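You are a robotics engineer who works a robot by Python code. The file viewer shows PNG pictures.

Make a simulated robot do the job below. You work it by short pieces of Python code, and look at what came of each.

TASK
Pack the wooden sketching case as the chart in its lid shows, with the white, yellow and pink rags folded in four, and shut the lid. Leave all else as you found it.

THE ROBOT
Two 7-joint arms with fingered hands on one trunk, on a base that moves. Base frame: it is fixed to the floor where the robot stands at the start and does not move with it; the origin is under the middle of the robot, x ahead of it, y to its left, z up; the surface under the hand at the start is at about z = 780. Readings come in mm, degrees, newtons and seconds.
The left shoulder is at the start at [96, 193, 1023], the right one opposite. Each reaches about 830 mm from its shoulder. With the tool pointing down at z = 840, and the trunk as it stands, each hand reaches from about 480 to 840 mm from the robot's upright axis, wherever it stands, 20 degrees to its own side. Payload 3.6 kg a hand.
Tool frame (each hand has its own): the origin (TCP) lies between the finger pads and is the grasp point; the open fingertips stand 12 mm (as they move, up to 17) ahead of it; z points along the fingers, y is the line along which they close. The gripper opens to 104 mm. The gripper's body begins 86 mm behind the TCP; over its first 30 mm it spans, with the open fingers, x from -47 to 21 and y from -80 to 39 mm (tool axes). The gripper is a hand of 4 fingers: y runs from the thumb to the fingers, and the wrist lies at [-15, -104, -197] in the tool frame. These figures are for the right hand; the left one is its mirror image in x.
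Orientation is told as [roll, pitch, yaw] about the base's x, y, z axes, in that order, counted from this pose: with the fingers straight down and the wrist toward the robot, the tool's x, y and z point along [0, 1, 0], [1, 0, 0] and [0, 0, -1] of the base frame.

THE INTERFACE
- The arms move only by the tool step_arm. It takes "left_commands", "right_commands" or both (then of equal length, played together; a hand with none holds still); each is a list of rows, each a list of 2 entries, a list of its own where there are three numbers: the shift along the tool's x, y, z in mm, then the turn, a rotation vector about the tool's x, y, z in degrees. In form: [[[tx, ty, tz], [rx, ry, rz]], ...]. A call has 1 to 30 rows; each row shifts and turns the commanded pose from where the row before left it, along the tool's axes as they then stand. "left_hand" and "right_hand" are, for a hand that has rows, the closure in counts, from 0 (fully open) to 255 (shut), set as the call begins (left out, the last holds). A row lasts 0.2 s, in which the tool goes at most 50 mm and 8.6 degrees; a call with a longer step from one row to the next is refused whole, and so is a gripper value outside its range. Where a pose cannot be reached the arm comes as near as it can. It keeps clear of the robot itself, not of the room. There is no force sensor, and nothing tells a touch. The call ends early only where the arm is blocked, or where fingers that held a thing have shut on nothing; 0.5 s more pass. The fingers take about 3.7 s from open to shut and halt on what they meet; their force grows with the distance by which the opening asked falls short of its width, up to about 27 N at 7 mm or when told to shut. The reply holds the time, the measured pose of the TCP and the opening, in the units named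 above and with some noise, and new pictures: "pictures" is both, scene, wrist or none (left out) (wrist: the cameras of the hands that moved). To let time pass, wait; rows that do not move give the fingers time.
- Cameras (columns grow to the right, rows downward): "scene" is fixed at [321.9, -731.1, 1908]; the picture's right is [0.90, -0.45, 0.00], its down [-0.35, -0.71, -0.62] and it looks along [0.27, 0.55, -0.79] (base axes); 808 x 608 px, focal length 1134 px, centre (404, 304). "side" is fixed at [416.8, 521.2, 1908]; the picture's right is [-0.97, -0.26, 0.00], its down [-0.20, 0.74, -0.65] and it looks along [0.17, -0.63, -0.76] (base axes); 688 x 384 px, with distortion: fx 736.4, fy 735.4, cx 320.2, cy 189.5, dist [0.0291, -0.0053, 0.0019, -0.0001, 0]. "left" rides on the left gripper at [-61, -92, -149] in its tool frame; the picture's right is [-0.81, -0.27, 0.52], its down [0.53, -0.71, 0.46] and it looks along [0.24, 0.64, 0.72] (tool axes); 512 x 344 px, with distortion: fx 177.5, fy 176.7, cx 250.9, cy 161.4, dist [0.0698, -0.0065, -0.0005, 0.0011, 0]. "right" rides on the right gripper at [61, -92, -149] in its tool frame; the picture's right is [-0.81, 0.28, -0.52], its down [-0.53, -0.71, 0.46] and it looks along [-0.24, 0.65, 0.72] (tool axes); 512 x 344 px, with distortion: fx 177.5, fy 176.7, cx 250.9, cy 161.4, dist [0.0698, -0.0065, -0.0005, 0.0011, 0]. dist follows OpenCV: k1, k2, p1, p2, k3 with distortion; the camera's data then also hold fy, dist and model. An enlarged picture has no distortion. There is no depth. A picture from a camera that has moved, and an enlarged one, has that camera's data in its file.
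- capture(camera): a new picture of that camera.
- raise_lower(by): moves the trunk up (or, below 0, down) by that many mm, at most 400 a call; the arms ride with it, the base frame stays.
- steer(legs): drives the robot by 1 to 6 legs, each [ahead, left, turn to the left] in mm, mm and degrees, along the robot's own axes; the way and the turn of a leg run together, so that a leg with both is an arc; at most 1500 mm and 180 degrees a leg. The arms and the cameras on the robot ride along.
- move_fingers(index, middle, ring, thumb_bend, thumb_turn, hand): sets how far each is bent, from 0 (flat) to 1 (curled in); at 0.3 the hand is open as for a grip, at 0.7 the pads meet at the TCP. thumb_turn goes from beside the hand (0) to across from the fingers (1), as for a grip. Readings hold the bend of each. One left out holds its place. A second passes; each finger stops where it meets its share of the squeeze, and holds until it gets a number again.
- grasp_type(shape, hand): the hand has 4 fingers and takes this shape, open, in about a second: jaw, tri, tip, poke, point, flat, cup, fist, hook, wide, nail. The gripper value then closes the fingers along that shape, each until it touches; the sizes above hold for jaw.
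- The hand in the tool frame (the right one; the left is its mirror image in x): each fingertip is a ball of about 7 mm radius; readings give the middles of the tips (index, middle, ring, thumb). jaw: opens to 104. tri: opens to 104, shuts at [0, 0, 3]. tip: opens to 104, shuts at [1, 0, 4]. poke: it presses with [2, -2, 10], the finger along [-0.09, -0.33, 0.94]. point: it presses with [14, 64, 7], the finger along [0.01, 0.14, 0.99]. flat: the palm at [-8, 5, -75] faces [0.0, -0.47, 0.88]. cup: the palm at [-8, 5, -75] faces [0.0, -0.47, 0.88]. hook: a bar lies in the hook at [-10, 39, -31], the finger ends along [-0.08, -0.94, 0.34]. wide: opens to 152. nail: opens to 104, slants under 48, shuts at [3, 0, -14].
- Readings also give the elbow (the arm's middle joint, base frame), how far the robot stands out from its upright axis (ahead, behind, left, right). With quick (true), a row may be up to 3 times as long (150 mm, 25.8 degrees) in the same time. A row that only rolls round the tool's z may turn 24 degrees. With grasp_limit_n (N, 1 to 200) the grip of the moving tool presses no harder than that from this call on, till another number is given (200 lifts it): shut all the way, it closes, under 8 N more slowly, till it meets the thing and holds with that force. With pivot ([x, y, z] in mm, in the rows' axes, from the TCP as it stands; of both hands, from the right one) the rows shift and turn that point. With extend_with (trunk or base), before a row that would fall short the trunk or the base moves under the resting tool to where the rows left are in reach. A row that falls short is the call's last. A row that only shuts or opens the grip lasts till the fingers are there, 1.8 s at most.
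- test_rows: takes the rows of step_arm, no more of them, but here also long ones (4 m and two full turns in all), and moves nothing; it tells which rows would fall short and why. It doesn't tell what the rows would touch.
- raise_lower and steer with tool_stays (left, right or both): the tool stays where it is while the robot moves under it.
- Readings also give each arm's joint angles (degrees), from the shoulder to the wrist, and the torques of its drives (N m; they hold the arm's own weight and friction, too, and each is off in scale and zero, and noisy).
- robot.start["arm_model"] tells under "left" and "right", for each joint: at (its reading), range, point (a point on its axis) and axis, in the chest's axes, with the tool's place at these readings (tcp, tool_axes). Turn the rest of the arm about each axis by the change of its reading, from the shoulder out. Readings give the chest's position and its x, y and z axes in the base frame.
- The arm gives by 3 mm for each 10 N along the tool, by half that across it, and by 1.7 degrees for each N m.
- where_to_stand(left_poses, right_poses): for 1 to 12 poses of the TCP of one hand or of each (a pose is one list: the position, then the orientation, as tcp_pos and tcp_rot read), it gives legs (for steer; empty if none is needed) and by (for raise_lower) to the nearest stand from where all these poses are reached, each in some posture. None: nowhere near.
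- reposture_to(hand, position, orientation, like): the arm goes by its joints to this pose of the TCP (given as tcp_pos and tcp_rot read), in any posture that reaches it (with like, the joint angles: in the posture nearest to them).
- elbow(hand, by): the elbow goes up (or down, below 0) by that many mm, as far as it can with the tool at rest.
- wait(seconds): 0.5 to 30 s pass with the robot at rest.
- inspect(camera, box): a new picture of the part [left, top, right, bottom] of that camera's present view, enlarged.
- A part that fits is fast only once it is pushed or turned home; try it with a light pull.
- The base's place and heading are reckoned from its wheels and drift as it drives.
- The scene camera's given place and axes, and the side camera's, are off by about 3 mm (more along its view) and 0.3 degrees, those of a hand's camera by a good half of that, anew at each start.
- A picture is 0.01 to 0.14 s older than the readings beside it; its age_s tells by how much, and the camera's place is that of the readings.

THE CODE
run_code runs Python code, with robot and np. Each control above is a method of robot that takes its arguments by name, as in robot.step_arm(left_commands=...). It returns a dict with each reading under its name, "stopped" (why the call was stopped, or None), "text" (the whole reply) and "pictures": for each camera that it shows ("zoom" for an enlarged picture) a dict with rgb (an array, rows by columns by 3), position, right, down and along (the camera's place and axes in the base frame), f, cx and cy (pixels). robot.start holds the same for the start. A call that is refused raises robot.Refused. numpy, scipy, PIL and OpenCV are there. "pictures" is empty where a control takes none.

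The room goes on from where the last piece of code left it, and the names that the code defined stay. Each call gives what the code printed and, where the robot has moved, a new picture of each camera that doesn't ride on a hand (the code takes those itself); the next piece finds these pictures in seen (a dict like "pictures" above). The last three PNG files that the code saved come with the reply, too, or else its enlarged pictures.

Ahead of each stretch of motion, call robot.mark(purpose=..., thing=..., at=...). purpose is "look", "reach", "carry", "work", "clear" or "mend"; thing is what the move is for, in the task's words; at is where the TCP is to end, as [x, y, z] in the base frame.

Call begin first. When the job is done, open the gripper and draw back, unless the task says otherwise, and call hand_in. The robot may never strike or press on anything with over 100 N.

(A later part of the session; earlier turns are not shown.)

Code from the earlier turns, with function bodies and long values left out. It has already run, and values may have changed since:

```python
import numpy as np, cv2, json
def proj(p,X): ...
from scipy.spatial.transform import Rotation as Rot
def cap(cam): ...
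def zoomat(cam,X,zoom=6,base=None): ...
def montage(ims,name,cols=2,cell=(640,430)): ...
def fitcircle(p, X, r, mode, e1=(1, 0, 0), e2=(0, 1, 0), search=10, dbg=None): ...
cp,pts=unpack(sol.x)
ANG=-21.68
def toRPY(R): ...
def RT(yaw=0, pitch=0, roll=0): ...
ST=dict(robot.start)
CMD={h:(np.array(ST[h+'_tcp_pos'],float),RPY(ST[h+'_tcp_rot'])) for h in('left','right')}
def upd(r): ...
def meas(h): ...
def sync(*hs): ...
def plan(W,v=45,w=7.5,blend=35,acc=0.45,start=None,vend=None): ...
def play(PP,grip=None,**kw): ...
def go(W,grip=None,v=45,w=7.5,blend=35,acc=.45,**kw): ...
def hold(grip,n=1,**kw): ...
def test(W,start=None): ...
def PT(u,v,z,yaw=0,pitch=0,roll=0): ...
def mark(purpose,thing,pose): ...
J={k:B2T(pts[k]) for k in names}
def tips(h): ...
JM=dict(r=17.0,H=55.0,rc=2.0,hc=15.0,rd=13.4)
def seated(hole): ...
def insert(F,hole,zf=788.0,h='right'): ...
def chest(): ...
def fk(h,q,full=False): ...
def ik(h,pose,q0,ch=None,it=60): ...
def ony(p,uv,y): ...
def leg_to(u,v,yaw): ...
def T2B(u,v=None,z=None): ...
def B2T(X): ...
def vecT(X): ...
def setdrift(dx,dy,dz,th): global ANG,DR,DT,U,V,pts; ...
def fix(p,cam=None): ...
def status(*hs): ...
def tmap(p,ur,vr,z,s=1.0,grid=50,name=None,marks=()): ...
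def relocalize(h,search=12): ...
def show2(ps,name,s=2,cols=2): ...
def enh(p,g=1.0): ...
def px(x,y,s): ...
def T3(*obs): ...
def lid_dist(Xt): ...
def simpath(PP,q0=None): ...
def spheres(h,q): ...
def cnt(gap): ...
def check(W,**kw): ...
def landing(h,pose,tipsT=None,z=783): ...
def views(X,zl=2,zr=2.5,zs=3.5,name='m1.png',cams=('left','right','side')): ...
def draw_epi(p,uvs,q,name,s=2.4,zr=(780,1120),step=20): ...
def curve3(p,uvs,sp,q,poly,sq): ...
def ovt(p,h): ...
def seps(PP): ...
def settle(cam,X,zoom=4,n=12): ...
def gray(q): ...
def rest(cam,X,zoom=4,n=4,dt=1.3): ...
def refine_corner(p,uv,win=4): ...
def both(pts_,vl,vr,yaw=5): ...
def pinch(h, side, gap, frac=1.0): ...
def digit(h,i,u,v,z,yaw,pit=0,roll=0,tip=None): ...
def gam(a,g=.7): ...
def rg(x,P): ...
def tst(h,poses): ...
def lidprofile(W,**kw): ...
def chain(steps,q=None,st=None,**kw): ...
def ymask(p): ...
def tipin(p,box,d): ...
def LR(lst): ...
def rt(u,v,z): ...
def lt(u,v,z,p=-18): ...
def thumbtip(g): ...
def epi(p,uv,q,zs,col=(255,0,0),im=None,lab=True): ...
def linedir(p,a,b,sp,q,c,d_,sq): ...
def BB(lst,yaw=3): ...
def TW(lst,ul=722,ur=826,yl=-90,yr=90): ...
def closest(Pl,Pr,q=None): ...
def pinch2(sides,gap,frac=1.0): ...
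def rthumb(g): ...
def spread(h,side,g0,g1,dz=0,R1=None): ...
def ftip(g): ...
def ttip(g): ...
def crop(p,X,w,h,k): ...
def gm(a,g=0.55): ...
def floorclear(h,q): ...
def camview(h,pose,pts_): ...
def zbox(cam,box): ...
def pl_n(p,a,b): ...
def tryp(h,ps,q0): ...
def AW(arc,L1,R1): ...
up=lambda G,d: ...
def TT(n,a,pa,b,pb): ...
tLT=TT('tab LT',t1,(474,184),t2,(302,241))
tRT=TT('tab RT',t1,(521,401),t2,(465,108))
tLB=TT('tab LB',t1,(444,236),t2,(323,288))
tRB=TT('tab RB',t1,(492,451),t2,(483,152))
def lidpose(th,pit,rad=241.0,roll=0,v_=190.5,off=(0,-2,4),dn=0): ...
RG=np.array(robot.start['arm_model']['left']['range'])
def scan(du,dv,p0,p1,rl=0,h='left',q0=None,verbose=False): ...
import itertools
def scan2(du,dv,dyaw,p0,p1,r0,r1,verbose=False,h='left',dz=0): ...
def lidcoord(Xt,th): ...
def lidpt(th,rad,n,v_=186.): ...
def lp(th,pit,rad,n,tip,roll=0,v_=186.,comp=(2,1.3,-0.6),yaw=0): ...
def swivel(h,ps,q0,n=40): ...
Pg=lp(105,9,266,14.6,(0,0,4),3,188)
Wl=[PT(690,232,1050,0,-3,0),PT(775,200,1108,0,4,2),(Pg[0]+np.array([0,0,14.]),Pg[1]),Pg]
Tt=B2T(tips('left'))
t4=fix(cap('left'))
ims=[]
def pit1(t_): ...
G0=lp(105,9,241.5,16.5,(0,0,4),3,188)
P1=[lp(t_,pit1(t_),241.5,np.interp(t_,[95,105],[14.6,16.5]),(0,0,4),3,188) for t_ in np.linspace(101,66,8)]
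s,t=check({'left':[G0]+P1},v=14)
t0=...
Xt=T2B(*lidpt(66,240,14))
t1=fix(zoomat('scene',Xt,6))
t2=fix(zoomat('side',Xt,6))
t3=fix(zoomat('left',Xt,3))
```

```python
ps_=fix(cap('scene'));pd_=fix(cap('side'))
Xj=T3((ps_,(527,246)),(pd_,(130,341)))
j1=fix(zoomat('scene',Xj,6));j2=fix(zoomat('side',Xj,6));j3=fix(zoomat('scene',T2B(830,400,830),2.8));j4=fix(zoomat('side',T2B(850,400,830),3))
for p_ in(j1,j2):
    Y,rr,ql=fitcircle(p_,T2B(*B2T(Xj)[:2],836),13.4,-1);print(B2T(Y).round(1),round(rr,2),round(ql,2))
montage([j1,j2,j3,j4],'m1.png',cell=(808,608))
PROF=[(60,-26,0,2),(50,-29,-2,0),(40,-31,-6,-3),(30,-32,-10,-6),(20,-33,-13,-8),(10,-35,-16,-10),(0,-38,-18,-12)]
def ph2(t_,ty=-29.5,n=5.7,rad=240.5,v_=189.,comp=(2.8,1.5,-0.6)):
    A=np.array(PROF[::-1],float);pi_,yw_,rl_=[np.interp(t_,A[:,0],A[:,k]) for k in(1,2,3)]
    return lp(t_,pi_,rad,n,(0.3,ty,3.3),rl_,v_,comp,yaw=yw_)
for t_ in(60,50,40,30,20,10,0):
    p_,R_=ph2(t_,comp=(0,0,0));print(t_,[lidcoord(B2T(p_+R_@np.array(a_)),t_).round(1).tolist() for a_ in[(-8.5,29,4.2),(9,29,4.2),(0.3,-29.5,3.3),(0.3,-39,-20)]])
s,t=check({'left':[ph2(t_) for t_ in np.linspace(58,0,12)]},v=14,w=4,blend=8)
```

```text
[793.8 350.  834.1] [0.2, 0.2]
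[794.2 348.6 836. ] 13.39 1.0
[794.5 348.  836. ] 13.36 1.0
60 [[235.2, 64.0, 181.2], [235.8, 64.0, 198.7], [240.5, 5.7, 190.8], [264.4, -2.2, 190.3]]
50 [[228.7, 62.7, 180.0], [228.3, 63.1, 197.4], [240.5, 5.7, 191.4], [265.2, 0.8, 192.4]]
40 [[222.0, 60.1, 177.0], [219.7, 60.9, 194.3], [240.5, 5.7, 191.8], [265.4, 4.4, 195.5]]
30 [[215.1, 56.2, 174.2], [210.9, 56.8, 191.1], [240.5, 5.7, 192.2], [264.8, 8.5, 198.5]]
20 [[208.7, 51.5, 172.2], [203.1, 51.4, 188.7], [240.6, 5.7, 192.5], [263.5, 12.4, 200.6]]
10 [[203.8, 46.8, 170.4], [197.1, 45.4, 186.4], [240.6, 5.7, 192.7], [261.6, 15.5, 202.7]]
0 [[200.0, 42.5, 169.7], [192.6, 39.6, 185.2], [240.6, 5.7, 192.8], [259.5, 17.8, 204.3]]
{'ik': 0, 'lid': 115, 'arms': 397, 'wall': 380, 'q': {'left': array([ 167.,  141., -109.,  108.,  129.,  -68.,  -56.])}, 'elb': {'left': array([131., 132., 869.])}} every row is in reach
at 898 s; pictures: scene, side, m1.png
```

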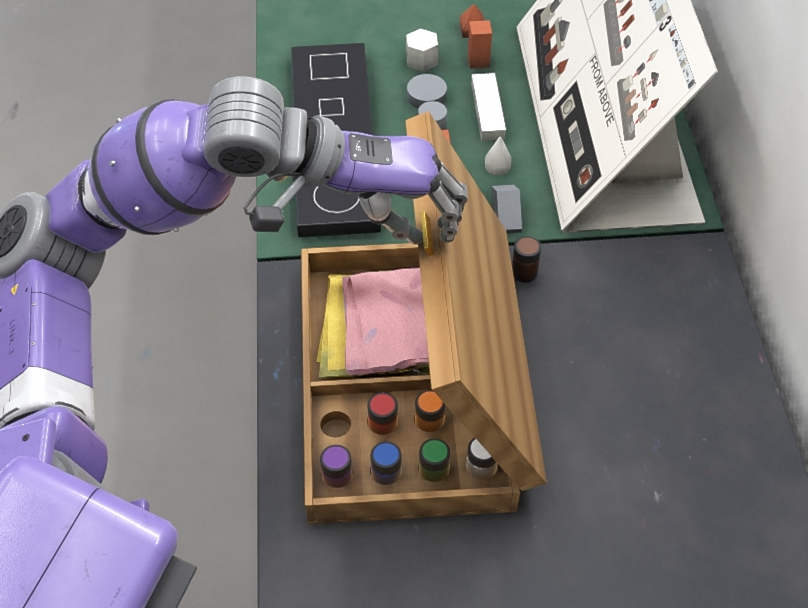

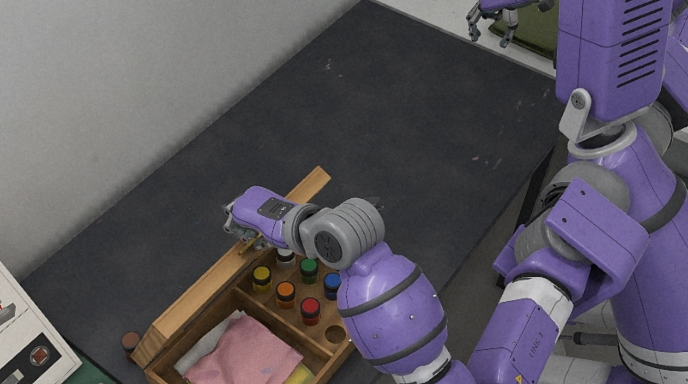

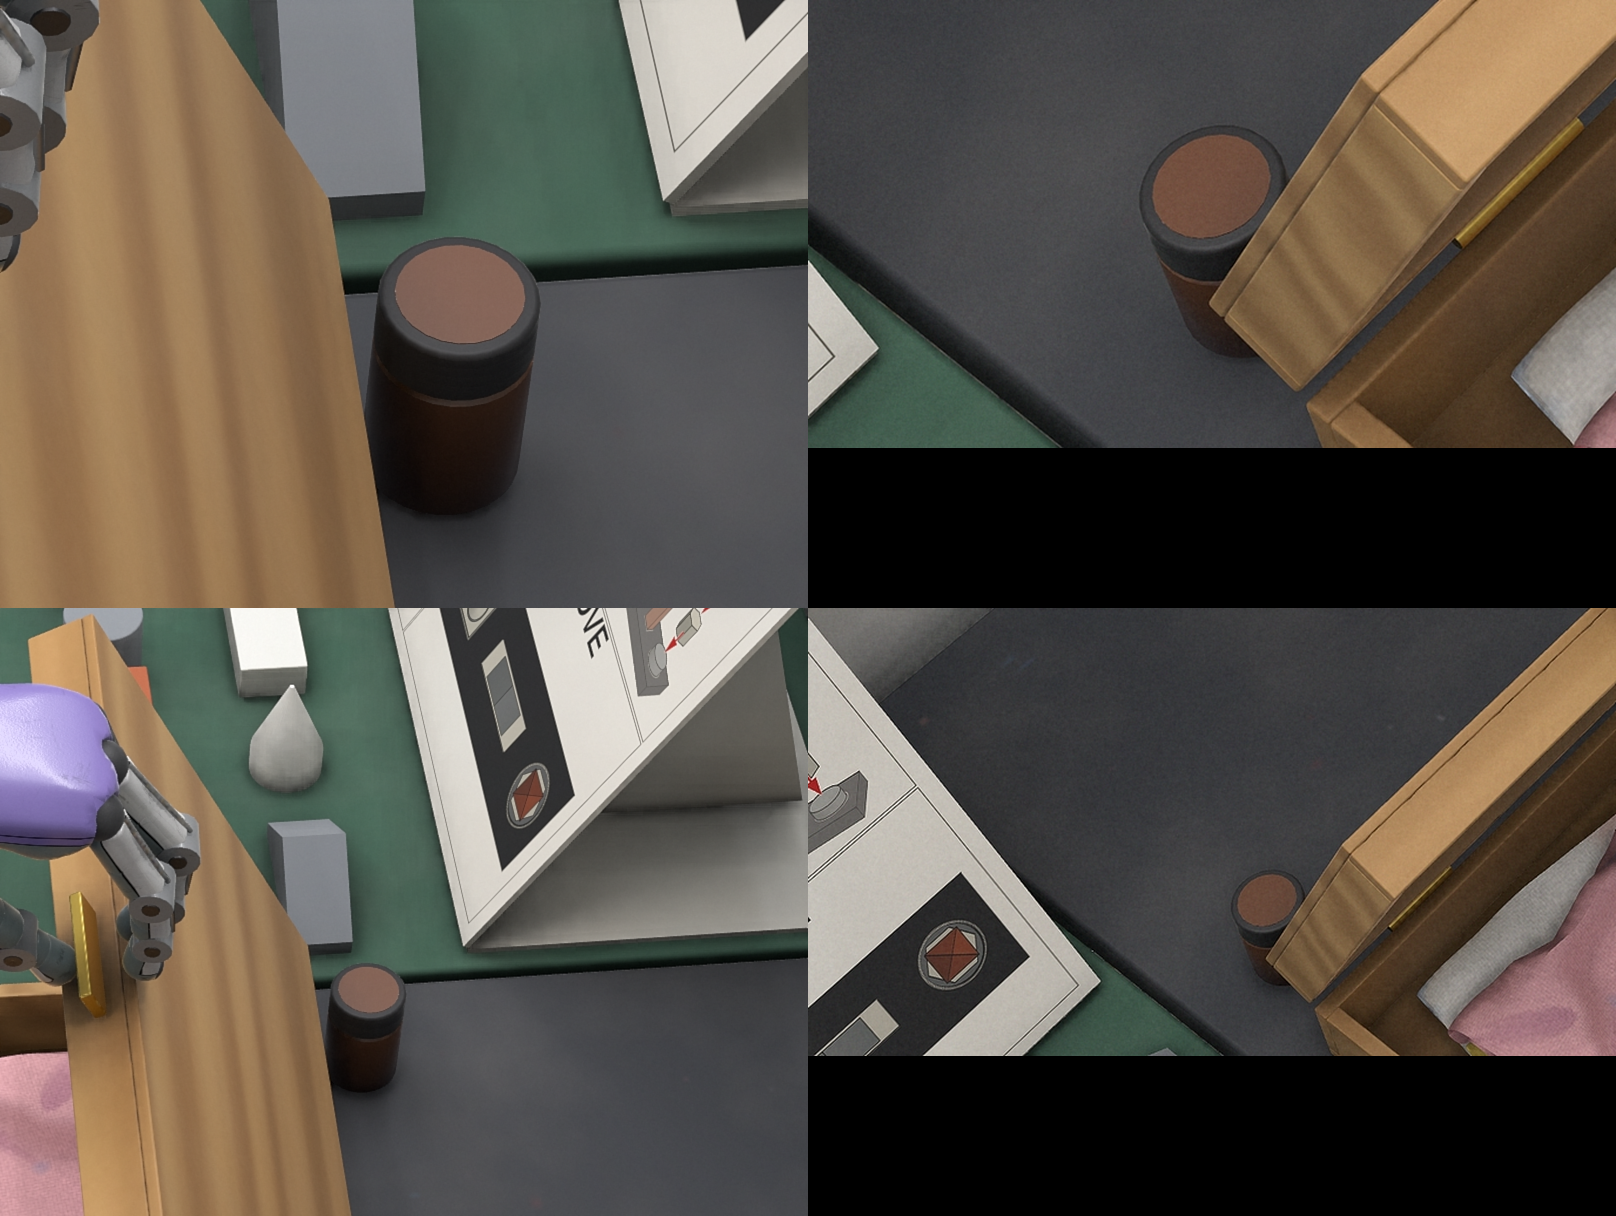

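```python
J['brown']=np.array([794.3,348.3,836.])
qs=np.array([150,90,-100,80,90,-60,-5.])
for yw_ in(-20,0,20,40,60):
    out=[]
    for z_ in(832,915):
        ps=PT(794.3,348.3,z_,yw_);S_=swivel('left',ps,qs,n=15)
        if not S_: out.append(None);continue
        m=[np.minimum(q_-RG[:,0],RG[:,1]-q_).min() for q_ in S_];i=int(np.argmax(m));out.append((round(m[i]),S_[i].round().astype(int).tolist()))
    print('jar',yw_,out)
for yw_ in(-40,-20,0,20):
    ps=PT(543,127,838,yw_);S_=swivel('left',ps,np.array([150,110,-90,125,90,-70,10.]),n=15)
    if not S_: print(yw_,None);continue
    m=[np.minimum(q_-RG[:,0],RG[:,1]-q_).min() for q_ in S_];i=int(np.argmax(m));print('L1',yw_,round(m[i]),S_[i].round().astype(int).tolist())
print(B2T(pts['L1']),J['L1'],J['L2'],J['R1'],JM)
```

```text
jar -20 [None, None]
jar 0 [(29, [135, 63, -109, 31, 125, -57, -40]), (21, [143, 59, -104, 23, 116, -68, -39])]
jar 20 [(49, [105, 67, -51, 51, 72, -63, -2]), (44, [126, 66, -64, 46, 74, -71, -3])]
jar 40 [(52, [115, 70, -70, 58, 64, -63, 31]), (42, [127, 67, -70, 54, 62, -73, 25])]
jar 60 [(45, [124, 66, -85, 58, 58, -70, 56]), (36, [133, 64, -80, 54, 55, -79, 49])]
L1 -40 21 [82, 123, -63, 123, 135, -42, -56]
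L1 -20 13 [81, 128, -64, 131, 120, -29, -25]
L1 0 5 [76, 132, -61, 139, 84, -24, 26]
20 None
[543.46583624 127.4400355  805.83947607] [541.07435978 125.18385511 805.83947607] [594.45099004 125.15190937 805.84144322] [541.05371366  61.3444708  805.84327693] {'r': 16.92, 'H': 54.2, 'rc': 2.7, 'hc': 14.05, 'rd': 13.4}
at 898 s; pictures: none, as the robot has not moved
```

```python
PROF=[(64.5,-21.5,0,3),(60,-25,0,2),(50,-29,-2,0),(40,-31,-6,-3),(30,-32,-10,-6),(20,-33,-13,-8),(10,-35,-16,-10),(0,-38,-18,-12)]
ths=[63.6,62.6,61,59,56.5,53.5,50,46.5,43,39.5,36,32.5,29,25.5,22,18.5,15.5,12.7,10.2,8,6.2,4.8,3.8,3.2]
rows=[ph2(t_,ty=np.interp(i,[-1,4.5],[-15.3,-29.5]),rad=np.interp(i,[-1,2],[243,240.5]),v_=np.interp(i,[0,10],[186,188])) for i,t_ in enumerate(ths)]
print((B2T(rows[0][0])-B2T(CMD['left'][0])).round(1))
t=test({'left':rows});print(t[:200])
if 'every row' in t:
    mark('work','lid',ph2(0))
    play({'left':rows},{'left':cnt(44)});status('left')
    print([lidcoord(X_,3.2).round(1).tolist() for X_ in B2T(tips('left'))])
Xt=T2B(*lidpt(3,240,14))
t1=fix(zoomat('scene',Xt,6));t2=fix(zoomat('side',Xt,5));t3=fix(zoomat('left',Xt,3));t4=fix(cap('left'))
montage([t1,t2,t3,t4],'m1.png',cell=(808,608))
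```

```text
[-0.2 -2.  -1. ]
every row is in reach
left fingertips at the last pose, as now bent (base frame): [[555.0, -34.0, 873.0], [567.0, -22.0, 870.0], [547.0, 31.0, 901.0], [542.0, -12.0, 854.0]]
left T [522.3 185.5 865.9] rpy [-11.3 -37.1 -18.1] err [-2.6 -1.3  0. ] [-0.  -0.1  0.2] gap 43.7 q [152.9, 138.5, -106.2, 110.4, 138.8, -58.8, -60.8] elb [108. 143. 922.]
t 902.9 stopped None
[[201.2, 43.5, 168.1], [194.6, 41.8, 184.2], [245.7, 59.7, 230.0], [241.2, 4.8, 191.4]]
at 903 s; pictures: scene, side, m1.png
```

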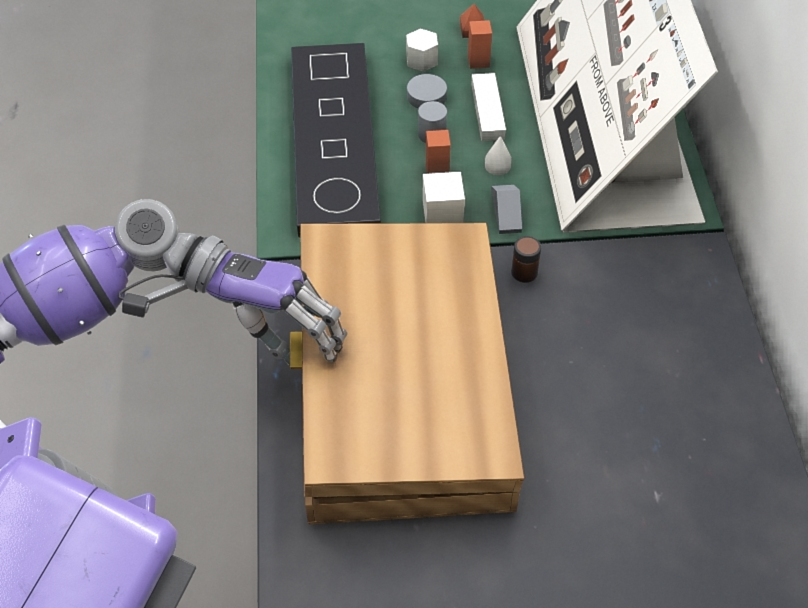

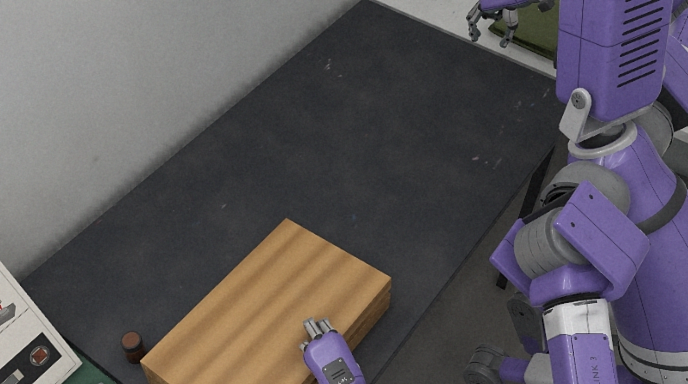

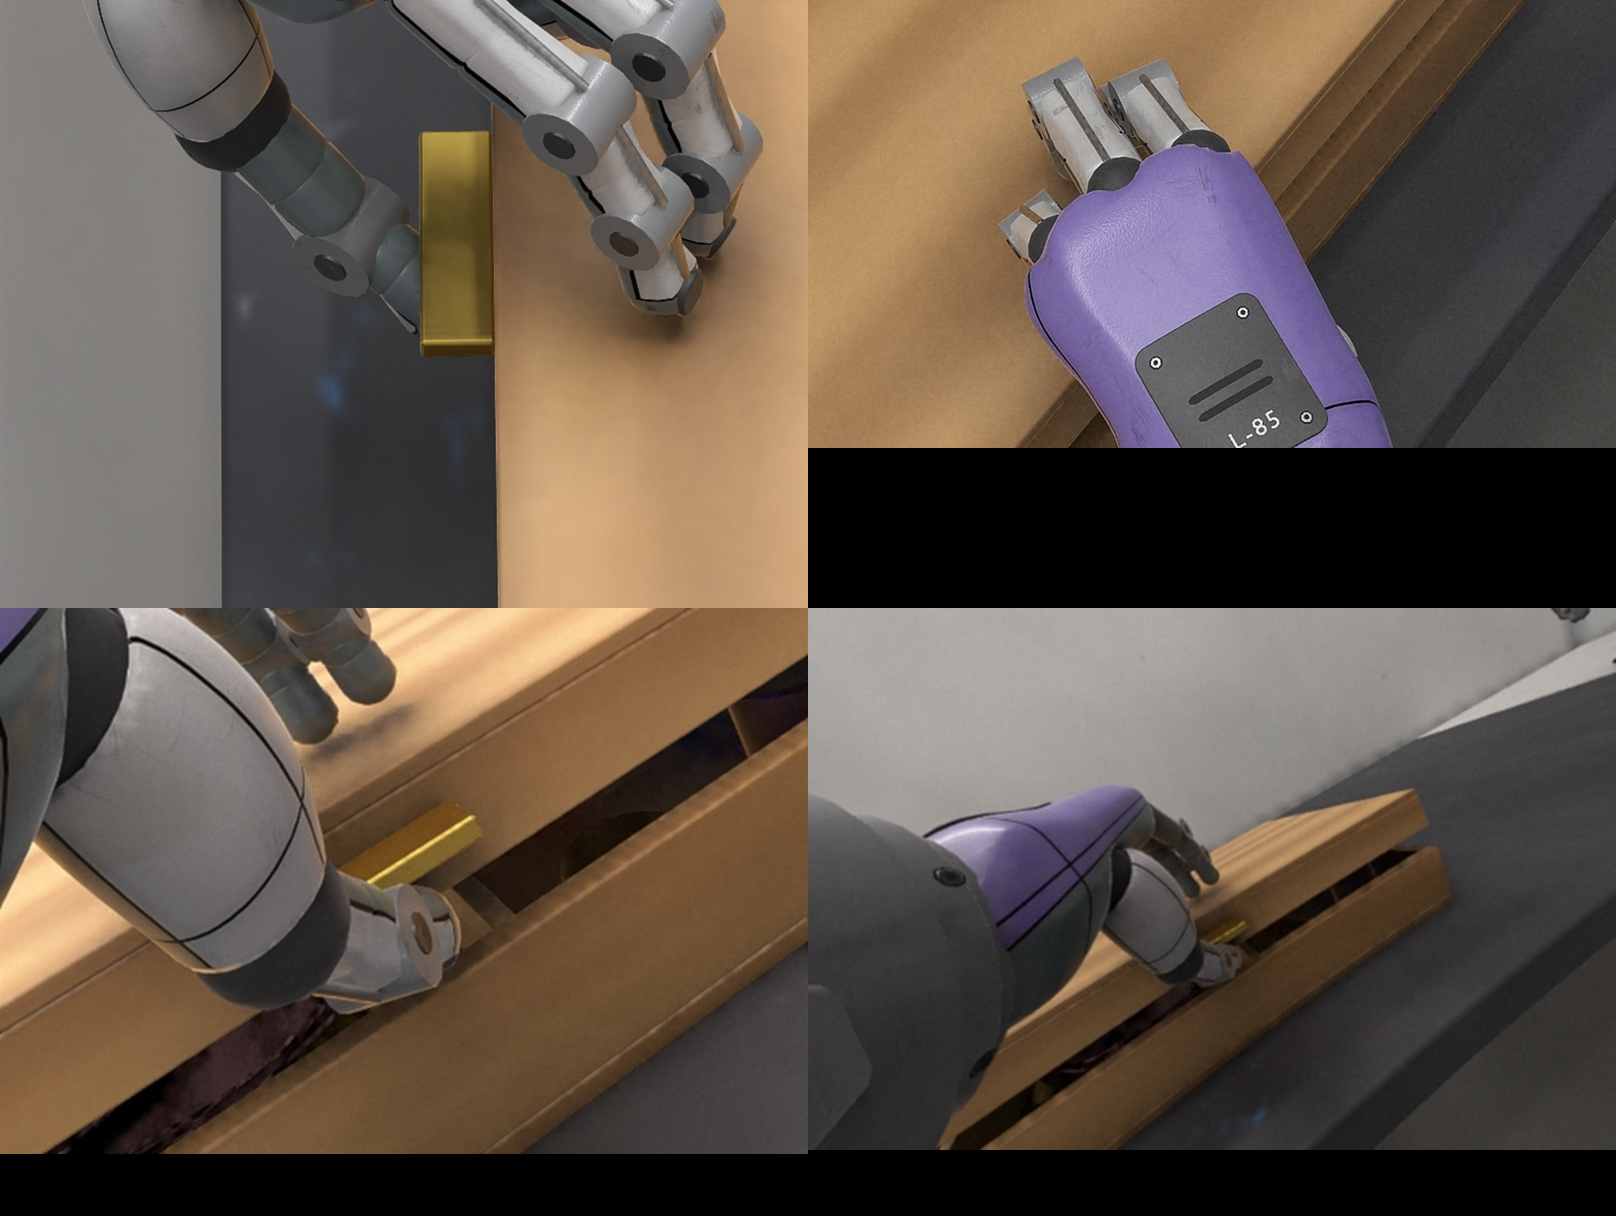

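```python
PROF=PROF+[(-5,-38,-18,-12)]
go({'left':[ph2(-0.6,v_=188)]},v=5)
print([lidcoord(X_,0).round(1).tolist() for X_ in B2T(tips('left'))])
p_,R_=CMD['left'];d_=lambda du,dv,dz:T2B(du,dv,dz)-T2B(0,0,0)
Gj=PT(794.3+2.5,348.3+1.3,831.4,55)
Wl=[(p_+d_(-20,2,2),R_),(p_+d_(-24,10,55),RT(-14,-30,-8)),PT(640,290,935,15,-10,0),PT(790,345,905,52,0,0),up(Gj,30)]
s,t=check({'left':Wl},v=[14,24,40,40,20],blend=[8,22,40,22,0])
if 'every row' in t and s['ik']<1:
    mark('reach','brown paint jar',Gj)
    go({'left':Wl},{'left':cnt(50)},v=[14,24,40,40,20],blend=[8,22,40,22,0]);status('left')
print(np.array(ST['left_fingertips']).round(1).tolist(),B2T(tips('left')).round(1).tolist())
Xj=T2B(*J['brown'])
j1=fix(zoomat('scene',Xj+[0,0,15],5));j2=fix(zoomat('side',Xj+[0,0,15],5));j3=fix(zoomat('left',Xj,3));j4=fix(zoomat('scene',T2B(620,15,830),4))
for p_ in(j1,j2,j3):
    Y,rr,ql=fitcircle(p_,Xj,13.4,-1);print(B2T(Y).round(1),round(rr,2),round(ql,2))
montage([j1,j2,j3,j4],'m1.png',cell=(808,608))
```

```text
[[199.8, 40.0, 167.8], [193.0, 38.0, 183.7], [242.5, 57.2, 230.7], [240.6, 1.9, 192.0]]
{'ik': 0, 'lid': -36, 'arms': 398, 'wall': 241, 'q': {'left': array([ 99.,  57., -26.,  56.,  31., -83.,  35.])}, 'elb': {'left': array([471., 172., 964.])}} every row is in reach
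left T [794.9 347.6 862.3] rpy [-0.4 -0.2 55. ] err [-1.9 -2.   0.9] [-0.2 -0.4 -0. ] gap 50.7 q [99.2, 58.6, -28.6, 58.1, 33.4, -82.3, 37.0] elb [464. 176. 966.]
t 908.2 stopped None
[[-8.9, 31.8, 4.4], [9.4, 32.0, 2.5], [25.1, -7.2, -54.6], [0.0, -33.2, 3.1]] [[820.5, 368.6, 858.1], [805.6, 379.2, 859.9], [769.8, 356.2, 916.7], [775.9, 320.4, 859.1]]
[794.3 348.6 836. ] 13.38 0.66
[794.6 348.  836. ] 13.4 0.8
[795.4 349.3 836. ] 13.37 1.0
at 908 s; pictures: scene, side, m1.png
```

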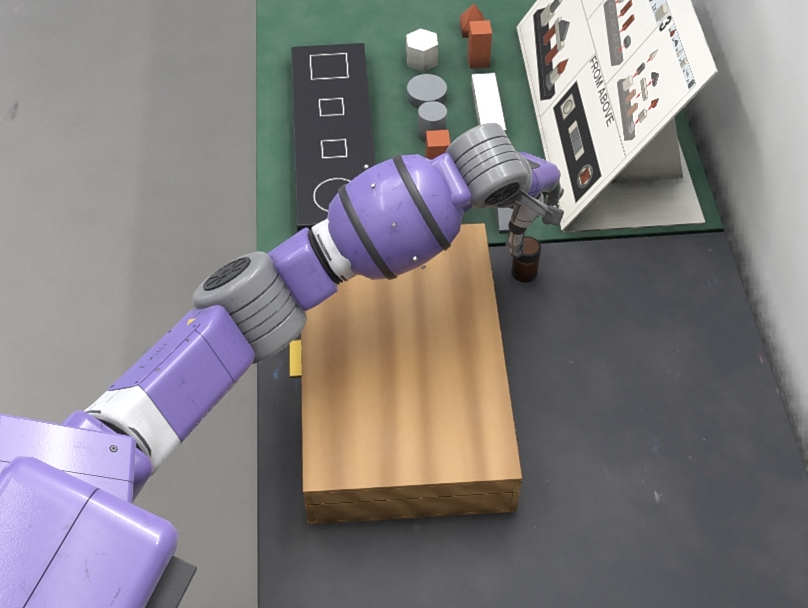

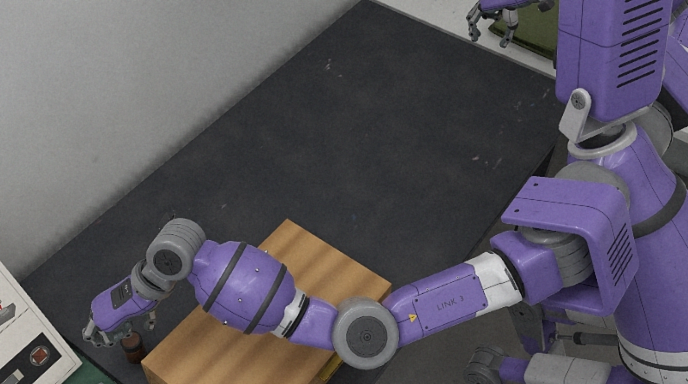

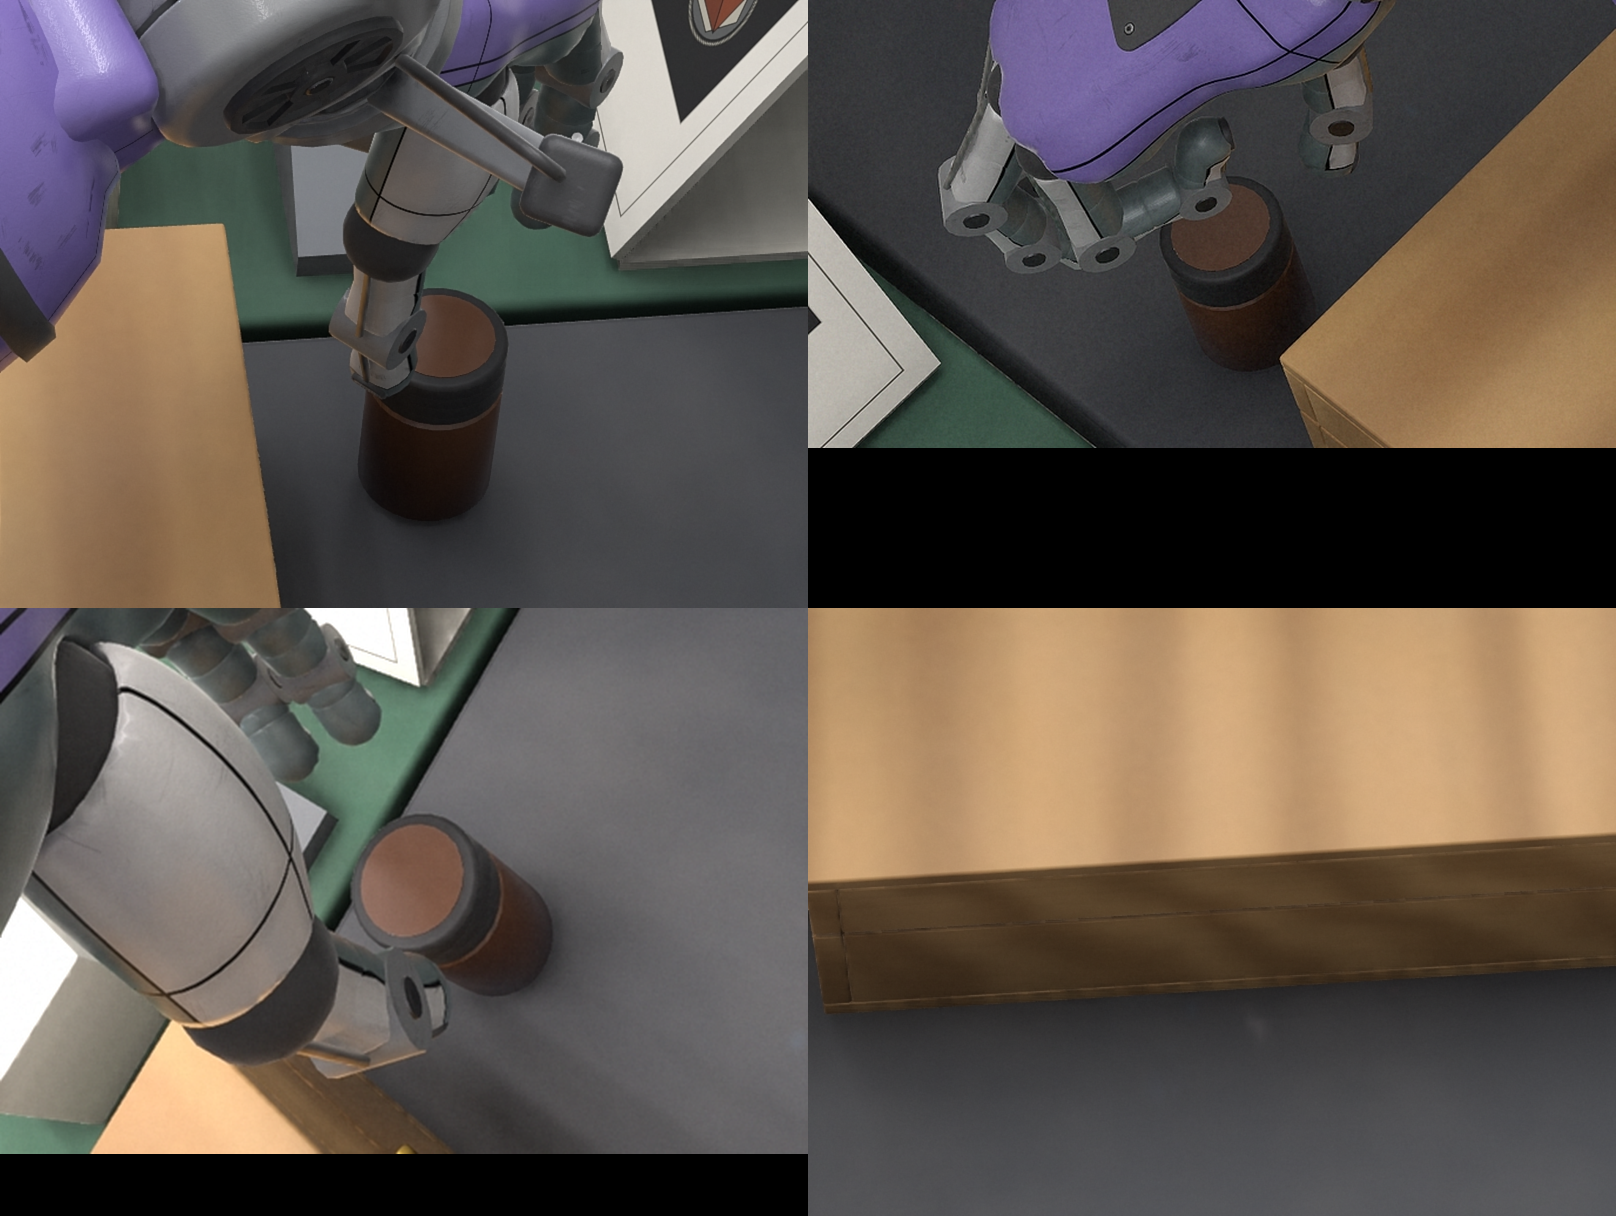

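```python
Gj=PT(794.3+3.0,348.3+2.6,831.2,55)
go({'left':[Gj]},v=16)
hold({'left':255},grasp_limit_n=10)
print('gap',ST['left_finger_gap'],np.array(ST['left_fingertips']).round(1).tolist());status('left')
Pk=PT(690,-75,831.0,-25)
Wl=[up(Gj,100),PT(735,130,940,15),up(Pk,95),up(Pk,12)]
s,t=check({'left':Wl},v=[28,42,42,24],blend=[25,40,25,0])
if 'every row' in t and s['ik']<1 and 25<ST['left_finger_gap']<38:
    mark('carry','brown paint jar',Pk)
    go({'left':Wl},v=[28,42,42,24],blend=[25,40,25,0]);status('left')
Xj=meas('left')[0]
j1=fix(zoomat('scene',Xj-[0,0,15],6));j2=fix(zoomat('side',Xj-[0,0,15],6));j3=fix(zoomat('left',Xj-[0,0,15],3));j4=fix(zoomat('right',Xj-[0,0,15],6))
montage([j1,j2,j3,j4],'m1.png',cell=(808,608))
```

```text
gap 25.4 [[-9.3, 18.2, 4.3], [8.9, 18.1, 4.0], [25.1, -7.3, -60.2], [-0.2, -23.2, 3.4]]
left T [794.9 349.1 832.6] rpy [-0.3 -0.2 55. ] err [-2.4 -1.8  1.4] [-0.1 -0.3 -0. ] gap 25.4 q [94.9, 58.6, -27.9, 58.2, 33.9, -78.9, 38.5] elb [458. 176. 954.]
t 911.4 stopped None
{'ik': 0, 'lid': -36, 'arms': 402, 'wall': 240, 'q': {'left': array([ 76.,  57., -25., 129.,  63., -87.,  25.])}, 'elb': {'left': array([433., 171., 899.])}} every row is in reach
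left T [687.5 -76.7 843.2] rpy [  0.4  -0.2 -25.1] err [-2.5 -1.7  0.2] [ 0.1 -0.4 -0.1] gap 25.0 q [76.4, 57.5, -26.1, 130.1, 63.2, -86.3, 26.2] elb [432. 174. 904.]
t 915.9 stopped None
at 916 s; pictures: scene, side, m1.png
```

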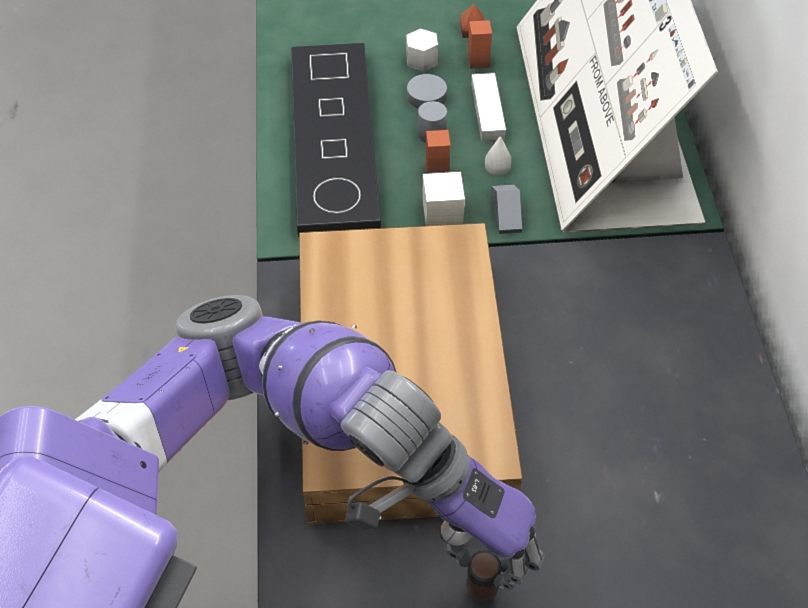

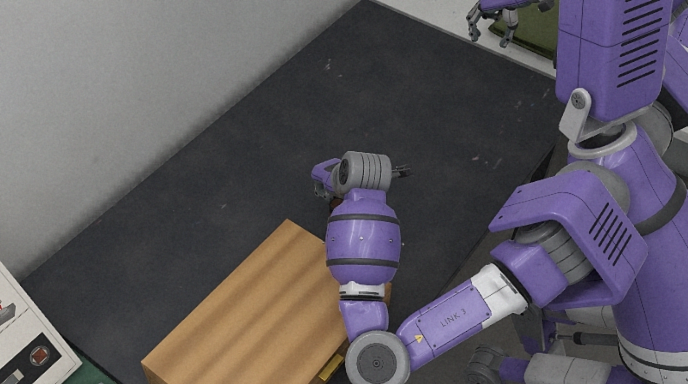

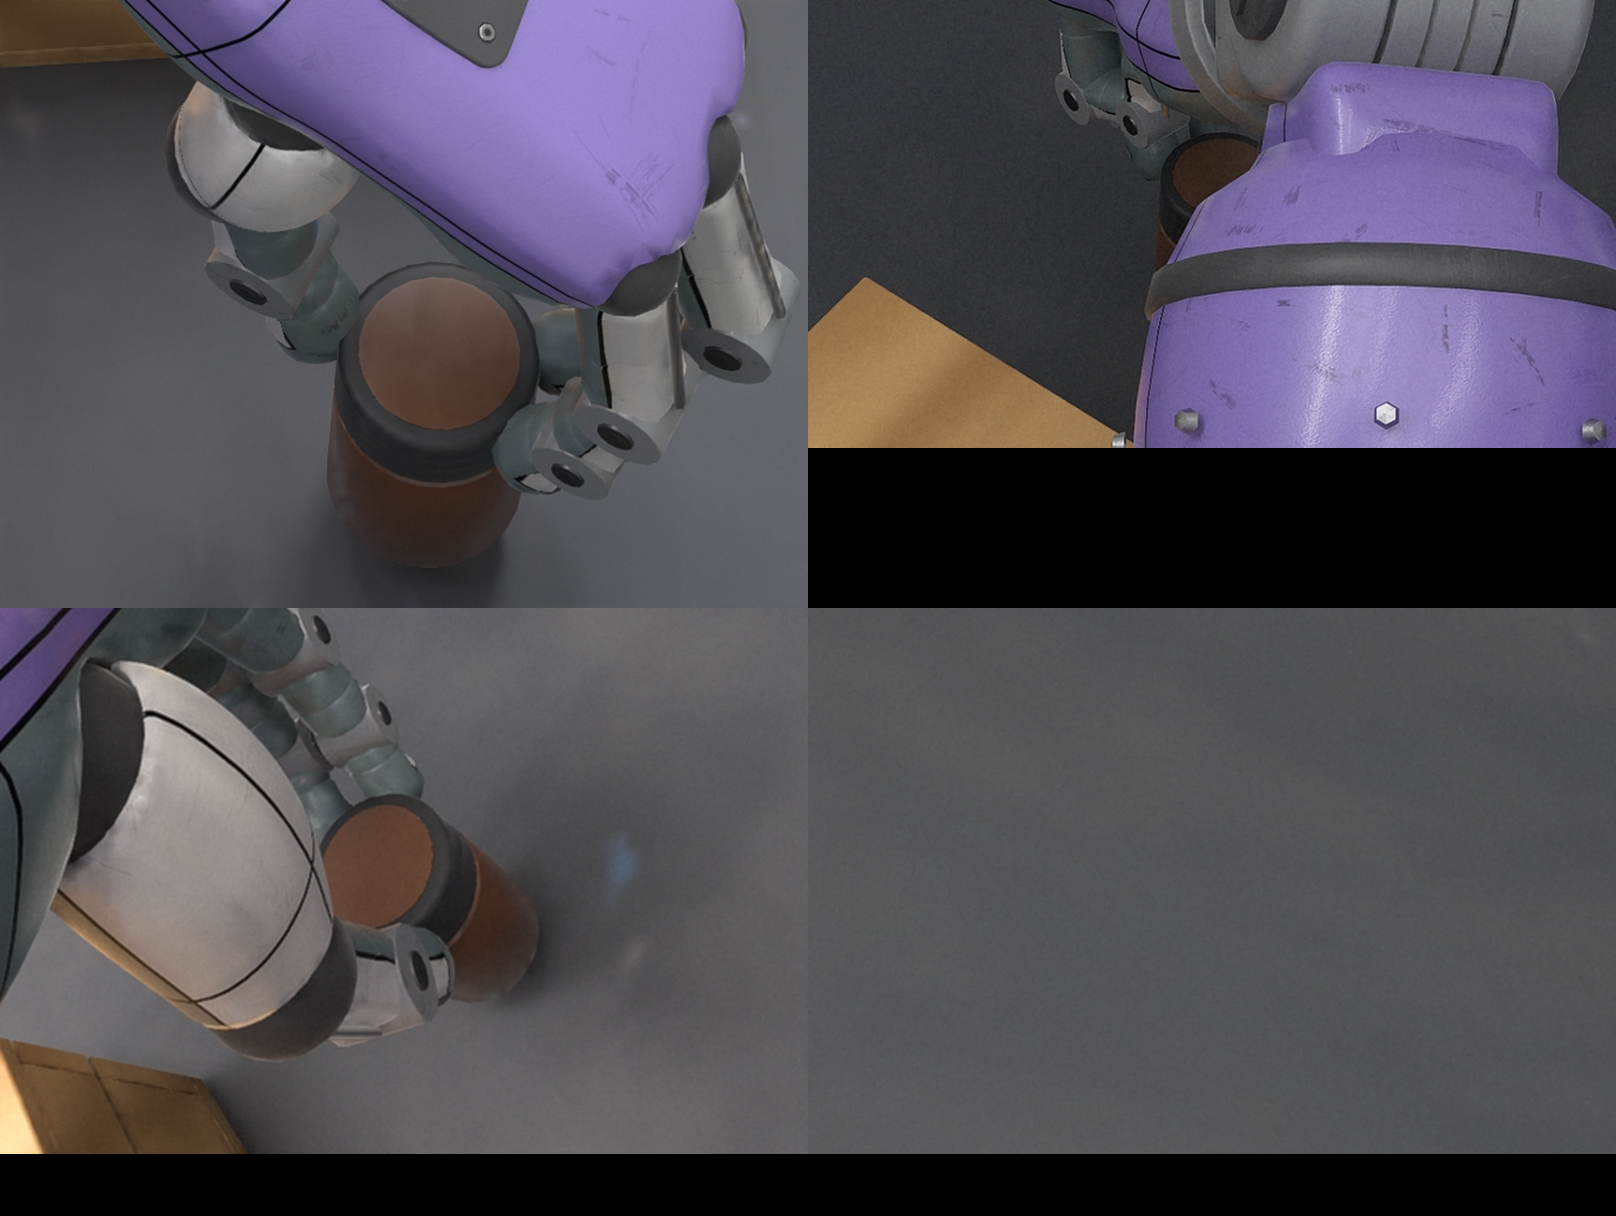

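```python
go({'left':[PT(690,-75,831.8,-25)]},v=6)
mark('clear','brown paint jar',PT(690,-75,900))
hold({'left':cnt(44)},4)
status('left')
Tb=ph2(-0.9,v_=188)
p_,R_=Tb
Wl=[PT(690,-75,895,-25),PT(640,70,945,-22,-5,0),PT(540,185,935,-20,-20,-6),(p_+d_(-24,8,45),RT(-17,-33,-10)),(p_+d_(-20,2,0),R_)]
PP=plan({'left':Wl},v=[26,36,36,30,16],blend=[20,40,30,15,0]);q_=np.array(ST['left_joint angles'],float)
for ps in PP['left']:
    q_,e=ik('left',ps,q_,it=30);print(round(e),q_.round().astype(int).tolist(),floorclear('left',q_)[0])
print(test({'left':Wl+[Tb]}))
```

```text
left T [687.6 -76.6 832.5] rpy [  0.4  -0.2 -25.1] err [-2.4 -1.6  0.7] [ 0.1 -0.4 -0.1] gap 43.3 q [74.5, 57.8, -26.3, 130.1, 61.9, -84.7, 25.9] elb [427. 175. 900.]
t 919.1 stopped None
0 [76, 58, -26, 129, 63, -85, 26] (43, 4)
0 [79, 57, -26, 129, 65, -88, 26] (41, 4)
0 [83, 56, -25, 128, 68, -92, 27] (39, 4)
0 [84, 59, -21, 128, 72, -92, 25] (56, 4)
0 [78, 67, -14, 129, 78, -88, 22] (88, 20)
0 [68, 75, -5, 128, 84, -82, 18] (95, 19)
0 [49, 77, 18, 126, 88, -82, 13] (105, 20)
0 [43, 69, 32, 125, 87, -91, 7] (112, 20)
0 [40, 61, 43, 124, 88, -97, 0] (111, 20)
0 [37, 55, 53, 123, 89, -102, -6] (103, 4)
0 [36, 50, 62, 120, 91, -106, -12] (101, 4)
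0 [35, 47, 69, 116, 93, -110, -17] (96, 20)
0 [35, 41, 76, 114, 95, -112, -23] (79, 20)
0 [35, 34, 82, 113, 97, -113, -28] (62, 20)
0 [35, 31, 83, 111, 98, -113, -32] (47, 20)
0 [35, 28, 83, 110, 98, -113, -35] (35, 20)
0 [35, 27, 83, 108, 98, -113, -38] (28, 20)
0 [35, 26, 83, 108, 98, -113, -39] (26, 20)
every row is in reach
left fingertips at the last pose, as now bent (base frame): [[562.0, -41.0, 865.0], [576.0, -30.0, 863.0], [546.0, 32.0, 883.0], [533.0, -5.0, 828.0]]
at 919 s; pictures: scene, side
```

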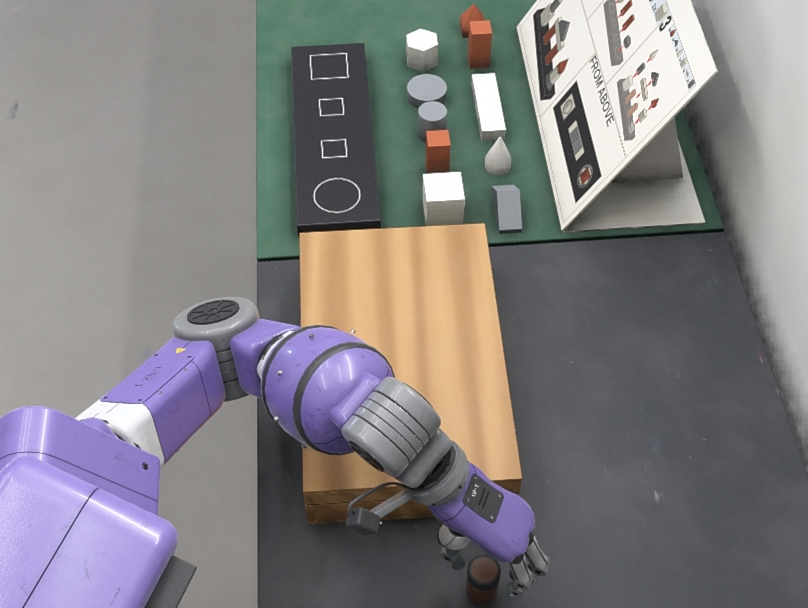

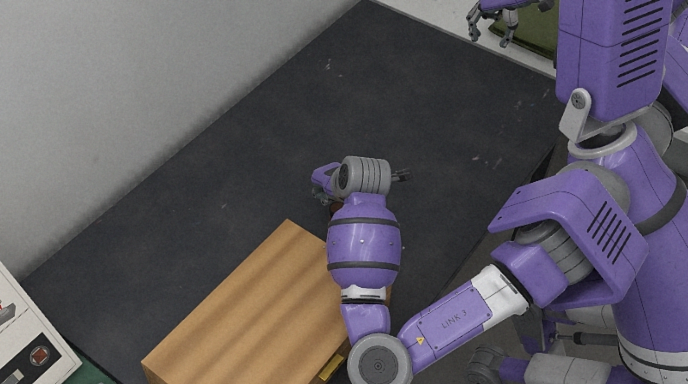

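```python
def fkT(h,q):
    c,C=chest();p,R,ax,pt=fk(h,q,True);return C@p+c,C@R,pt@C.T+c
A_=PT(690,-75,915,-25);qa,e=ik('left',A_,np.array(ST['left_joint angles'],float),it=60)
p_,R_=Tb;B_=(p_+d_(-22,8,62),RT(-17,-33,-10));qb,e=ik('left',B_,np.array([150,135,-100,110,135,-60,-58.]),it=60);print(e,qa.round(),qb.round(),B2T(B_[0]).round())
for f_ in np.linspace(0,1,11):
    q_=qa+(qb-qa)*f_;pp,RR,pt_=fkT('left',q_);print(B2T(pp).round(),(toRPY(RR)-[0,0,ANG]).round(),B2T(pt_[3]).round(),floorclear('left',q_)[0])
pp,RR,pt_=fkT('left',np.array([35,26,83,108,98,-113,-39.]));print('elbow-down',B2T(pt_[3]).round())
```

```text
0.0 [ 90.  54. -25. 127.  71. -97.  27.] [147. 139. -94. 112. 137. -62. -52.] [502. 195. 911.]
[690. -75. 915.] [  0.   0. -25.] [467. 163. 930.] (41, 4)
[680. -43. 917.] [  5.   4. -30.] [444. 188. 965.] (82, 4)
[667.  -7. 919.] [  7.   8. -33.] [414. 207. 994.] (91, 19)
[650.  29. 923.] [  7.  10. -35.] [ 377.  220. 1018.] (88, 19)
[630.  64. 927.] [  6.  10. -36.] [ 334.  228. 1033.] (92, 19)
[608.  95. 930.] [  4.   8. -36.] [ 289.  230. 1040.] (96, 19)
[584. 122. 932.] [  2.   3. -35.] [ 243.  225. 1038.] (100, 19)
[561. 145. 931.] [ -1.  -4. -33.] [ 199.  214. 1027.] (102, 20)
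[539. 164. 928.] [ -3. -12. -29.] [ 158.  197. 1007.] (95, 20)
[519. 180. 921.] [ -6. -22. -24.] [124. 173. 980.] (84, 20)
[502. 195. 911.] [-10. -33. -17.] [ 97. 144. 947.] (75, 20)
elbow-down [293.  80. 757.]
at 919 s; pictures: none, as the robot has not moved
```

```python
go({'left':[A_]},v=26)
mark('reach','lid',Tb)
r=upd(robot.reposture_to(hand='left',position=[float(a) for a in B_[0]],orientation=[float(a) for a in toRPY(B_[1])],like=[float(a) for a in qb]))
print(r['stopped']);sync('left');status('left')
p_,R_=Tb
go({'left':[(p_+d_(-21,3,14),R_),(p_+d_(-15,2,0),R_)]},v=[20,10],blend=8);status('left')
print([lidcoord(X_,0).round(1).tolist() for X_ in B2T(tips('left'))])
Xt=T2B(*lidpt(0,240,14))
t1=fix(zoomat('scene',Xt,6));t3=fix(zoomat('left',Xt,3));t2=fix(zoomat('scene',T2B(740,15,855),6));t4=fix(zoomat('side',T2B(740,15,855),6))
ims=[]
for p2 in(t1,t3,t2,t4):
    im=np.ascontiguousarray(np.asarray(p2['rgb']).astype(np.uint8))
    for X_ in [lidpt(0,r__,n__,v__) for r__,n__,v__ in[(245.7,16.5,212),(245.7,16.5,162),(232.4,16.5,212),(232.4,16.5,162),(2.8,28.7,13)]]:
        w_=proj(p2,T2B(*X_));cv2.circle(im,(int(round(w_[0])),int(round(w_[1]))),2,(255,0,0),-1)
    ims.append(im)
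montage(ims,'m1.png',cell=(808,608))
```

```text
None
left T [501.8 194.4 910.7] rpy [-10.2 -33.2 -16.8] err [0. 0. 0.] [0. 0. 0.] gap 43.3 q [146.8, 138.7, -94.2, 112.5, 138.0, -61.6, -52.2] elb [ 96. 144. 949.]
t 923.9 stopped None
left T [508.8 189.  849.3] rpy [-11.7 -37.9 -19.2] err [0.1 0.2 0.3] [ 0.2 -0.1 -0.1] gap 43.7 q [151.5, 139.5, -108.3, 107.7, 142.8, -60.8, -67.3] elb [102. 140. 923.]
t 925.4 stopped None
[[211.9, 38.1, 172.6], [203.9, 36.0, 187.7], [254.6, 56.0, 234.4], [253.5, 1.6, 195.3]]
at 925 s; pictures: scene, side, m1.png
```

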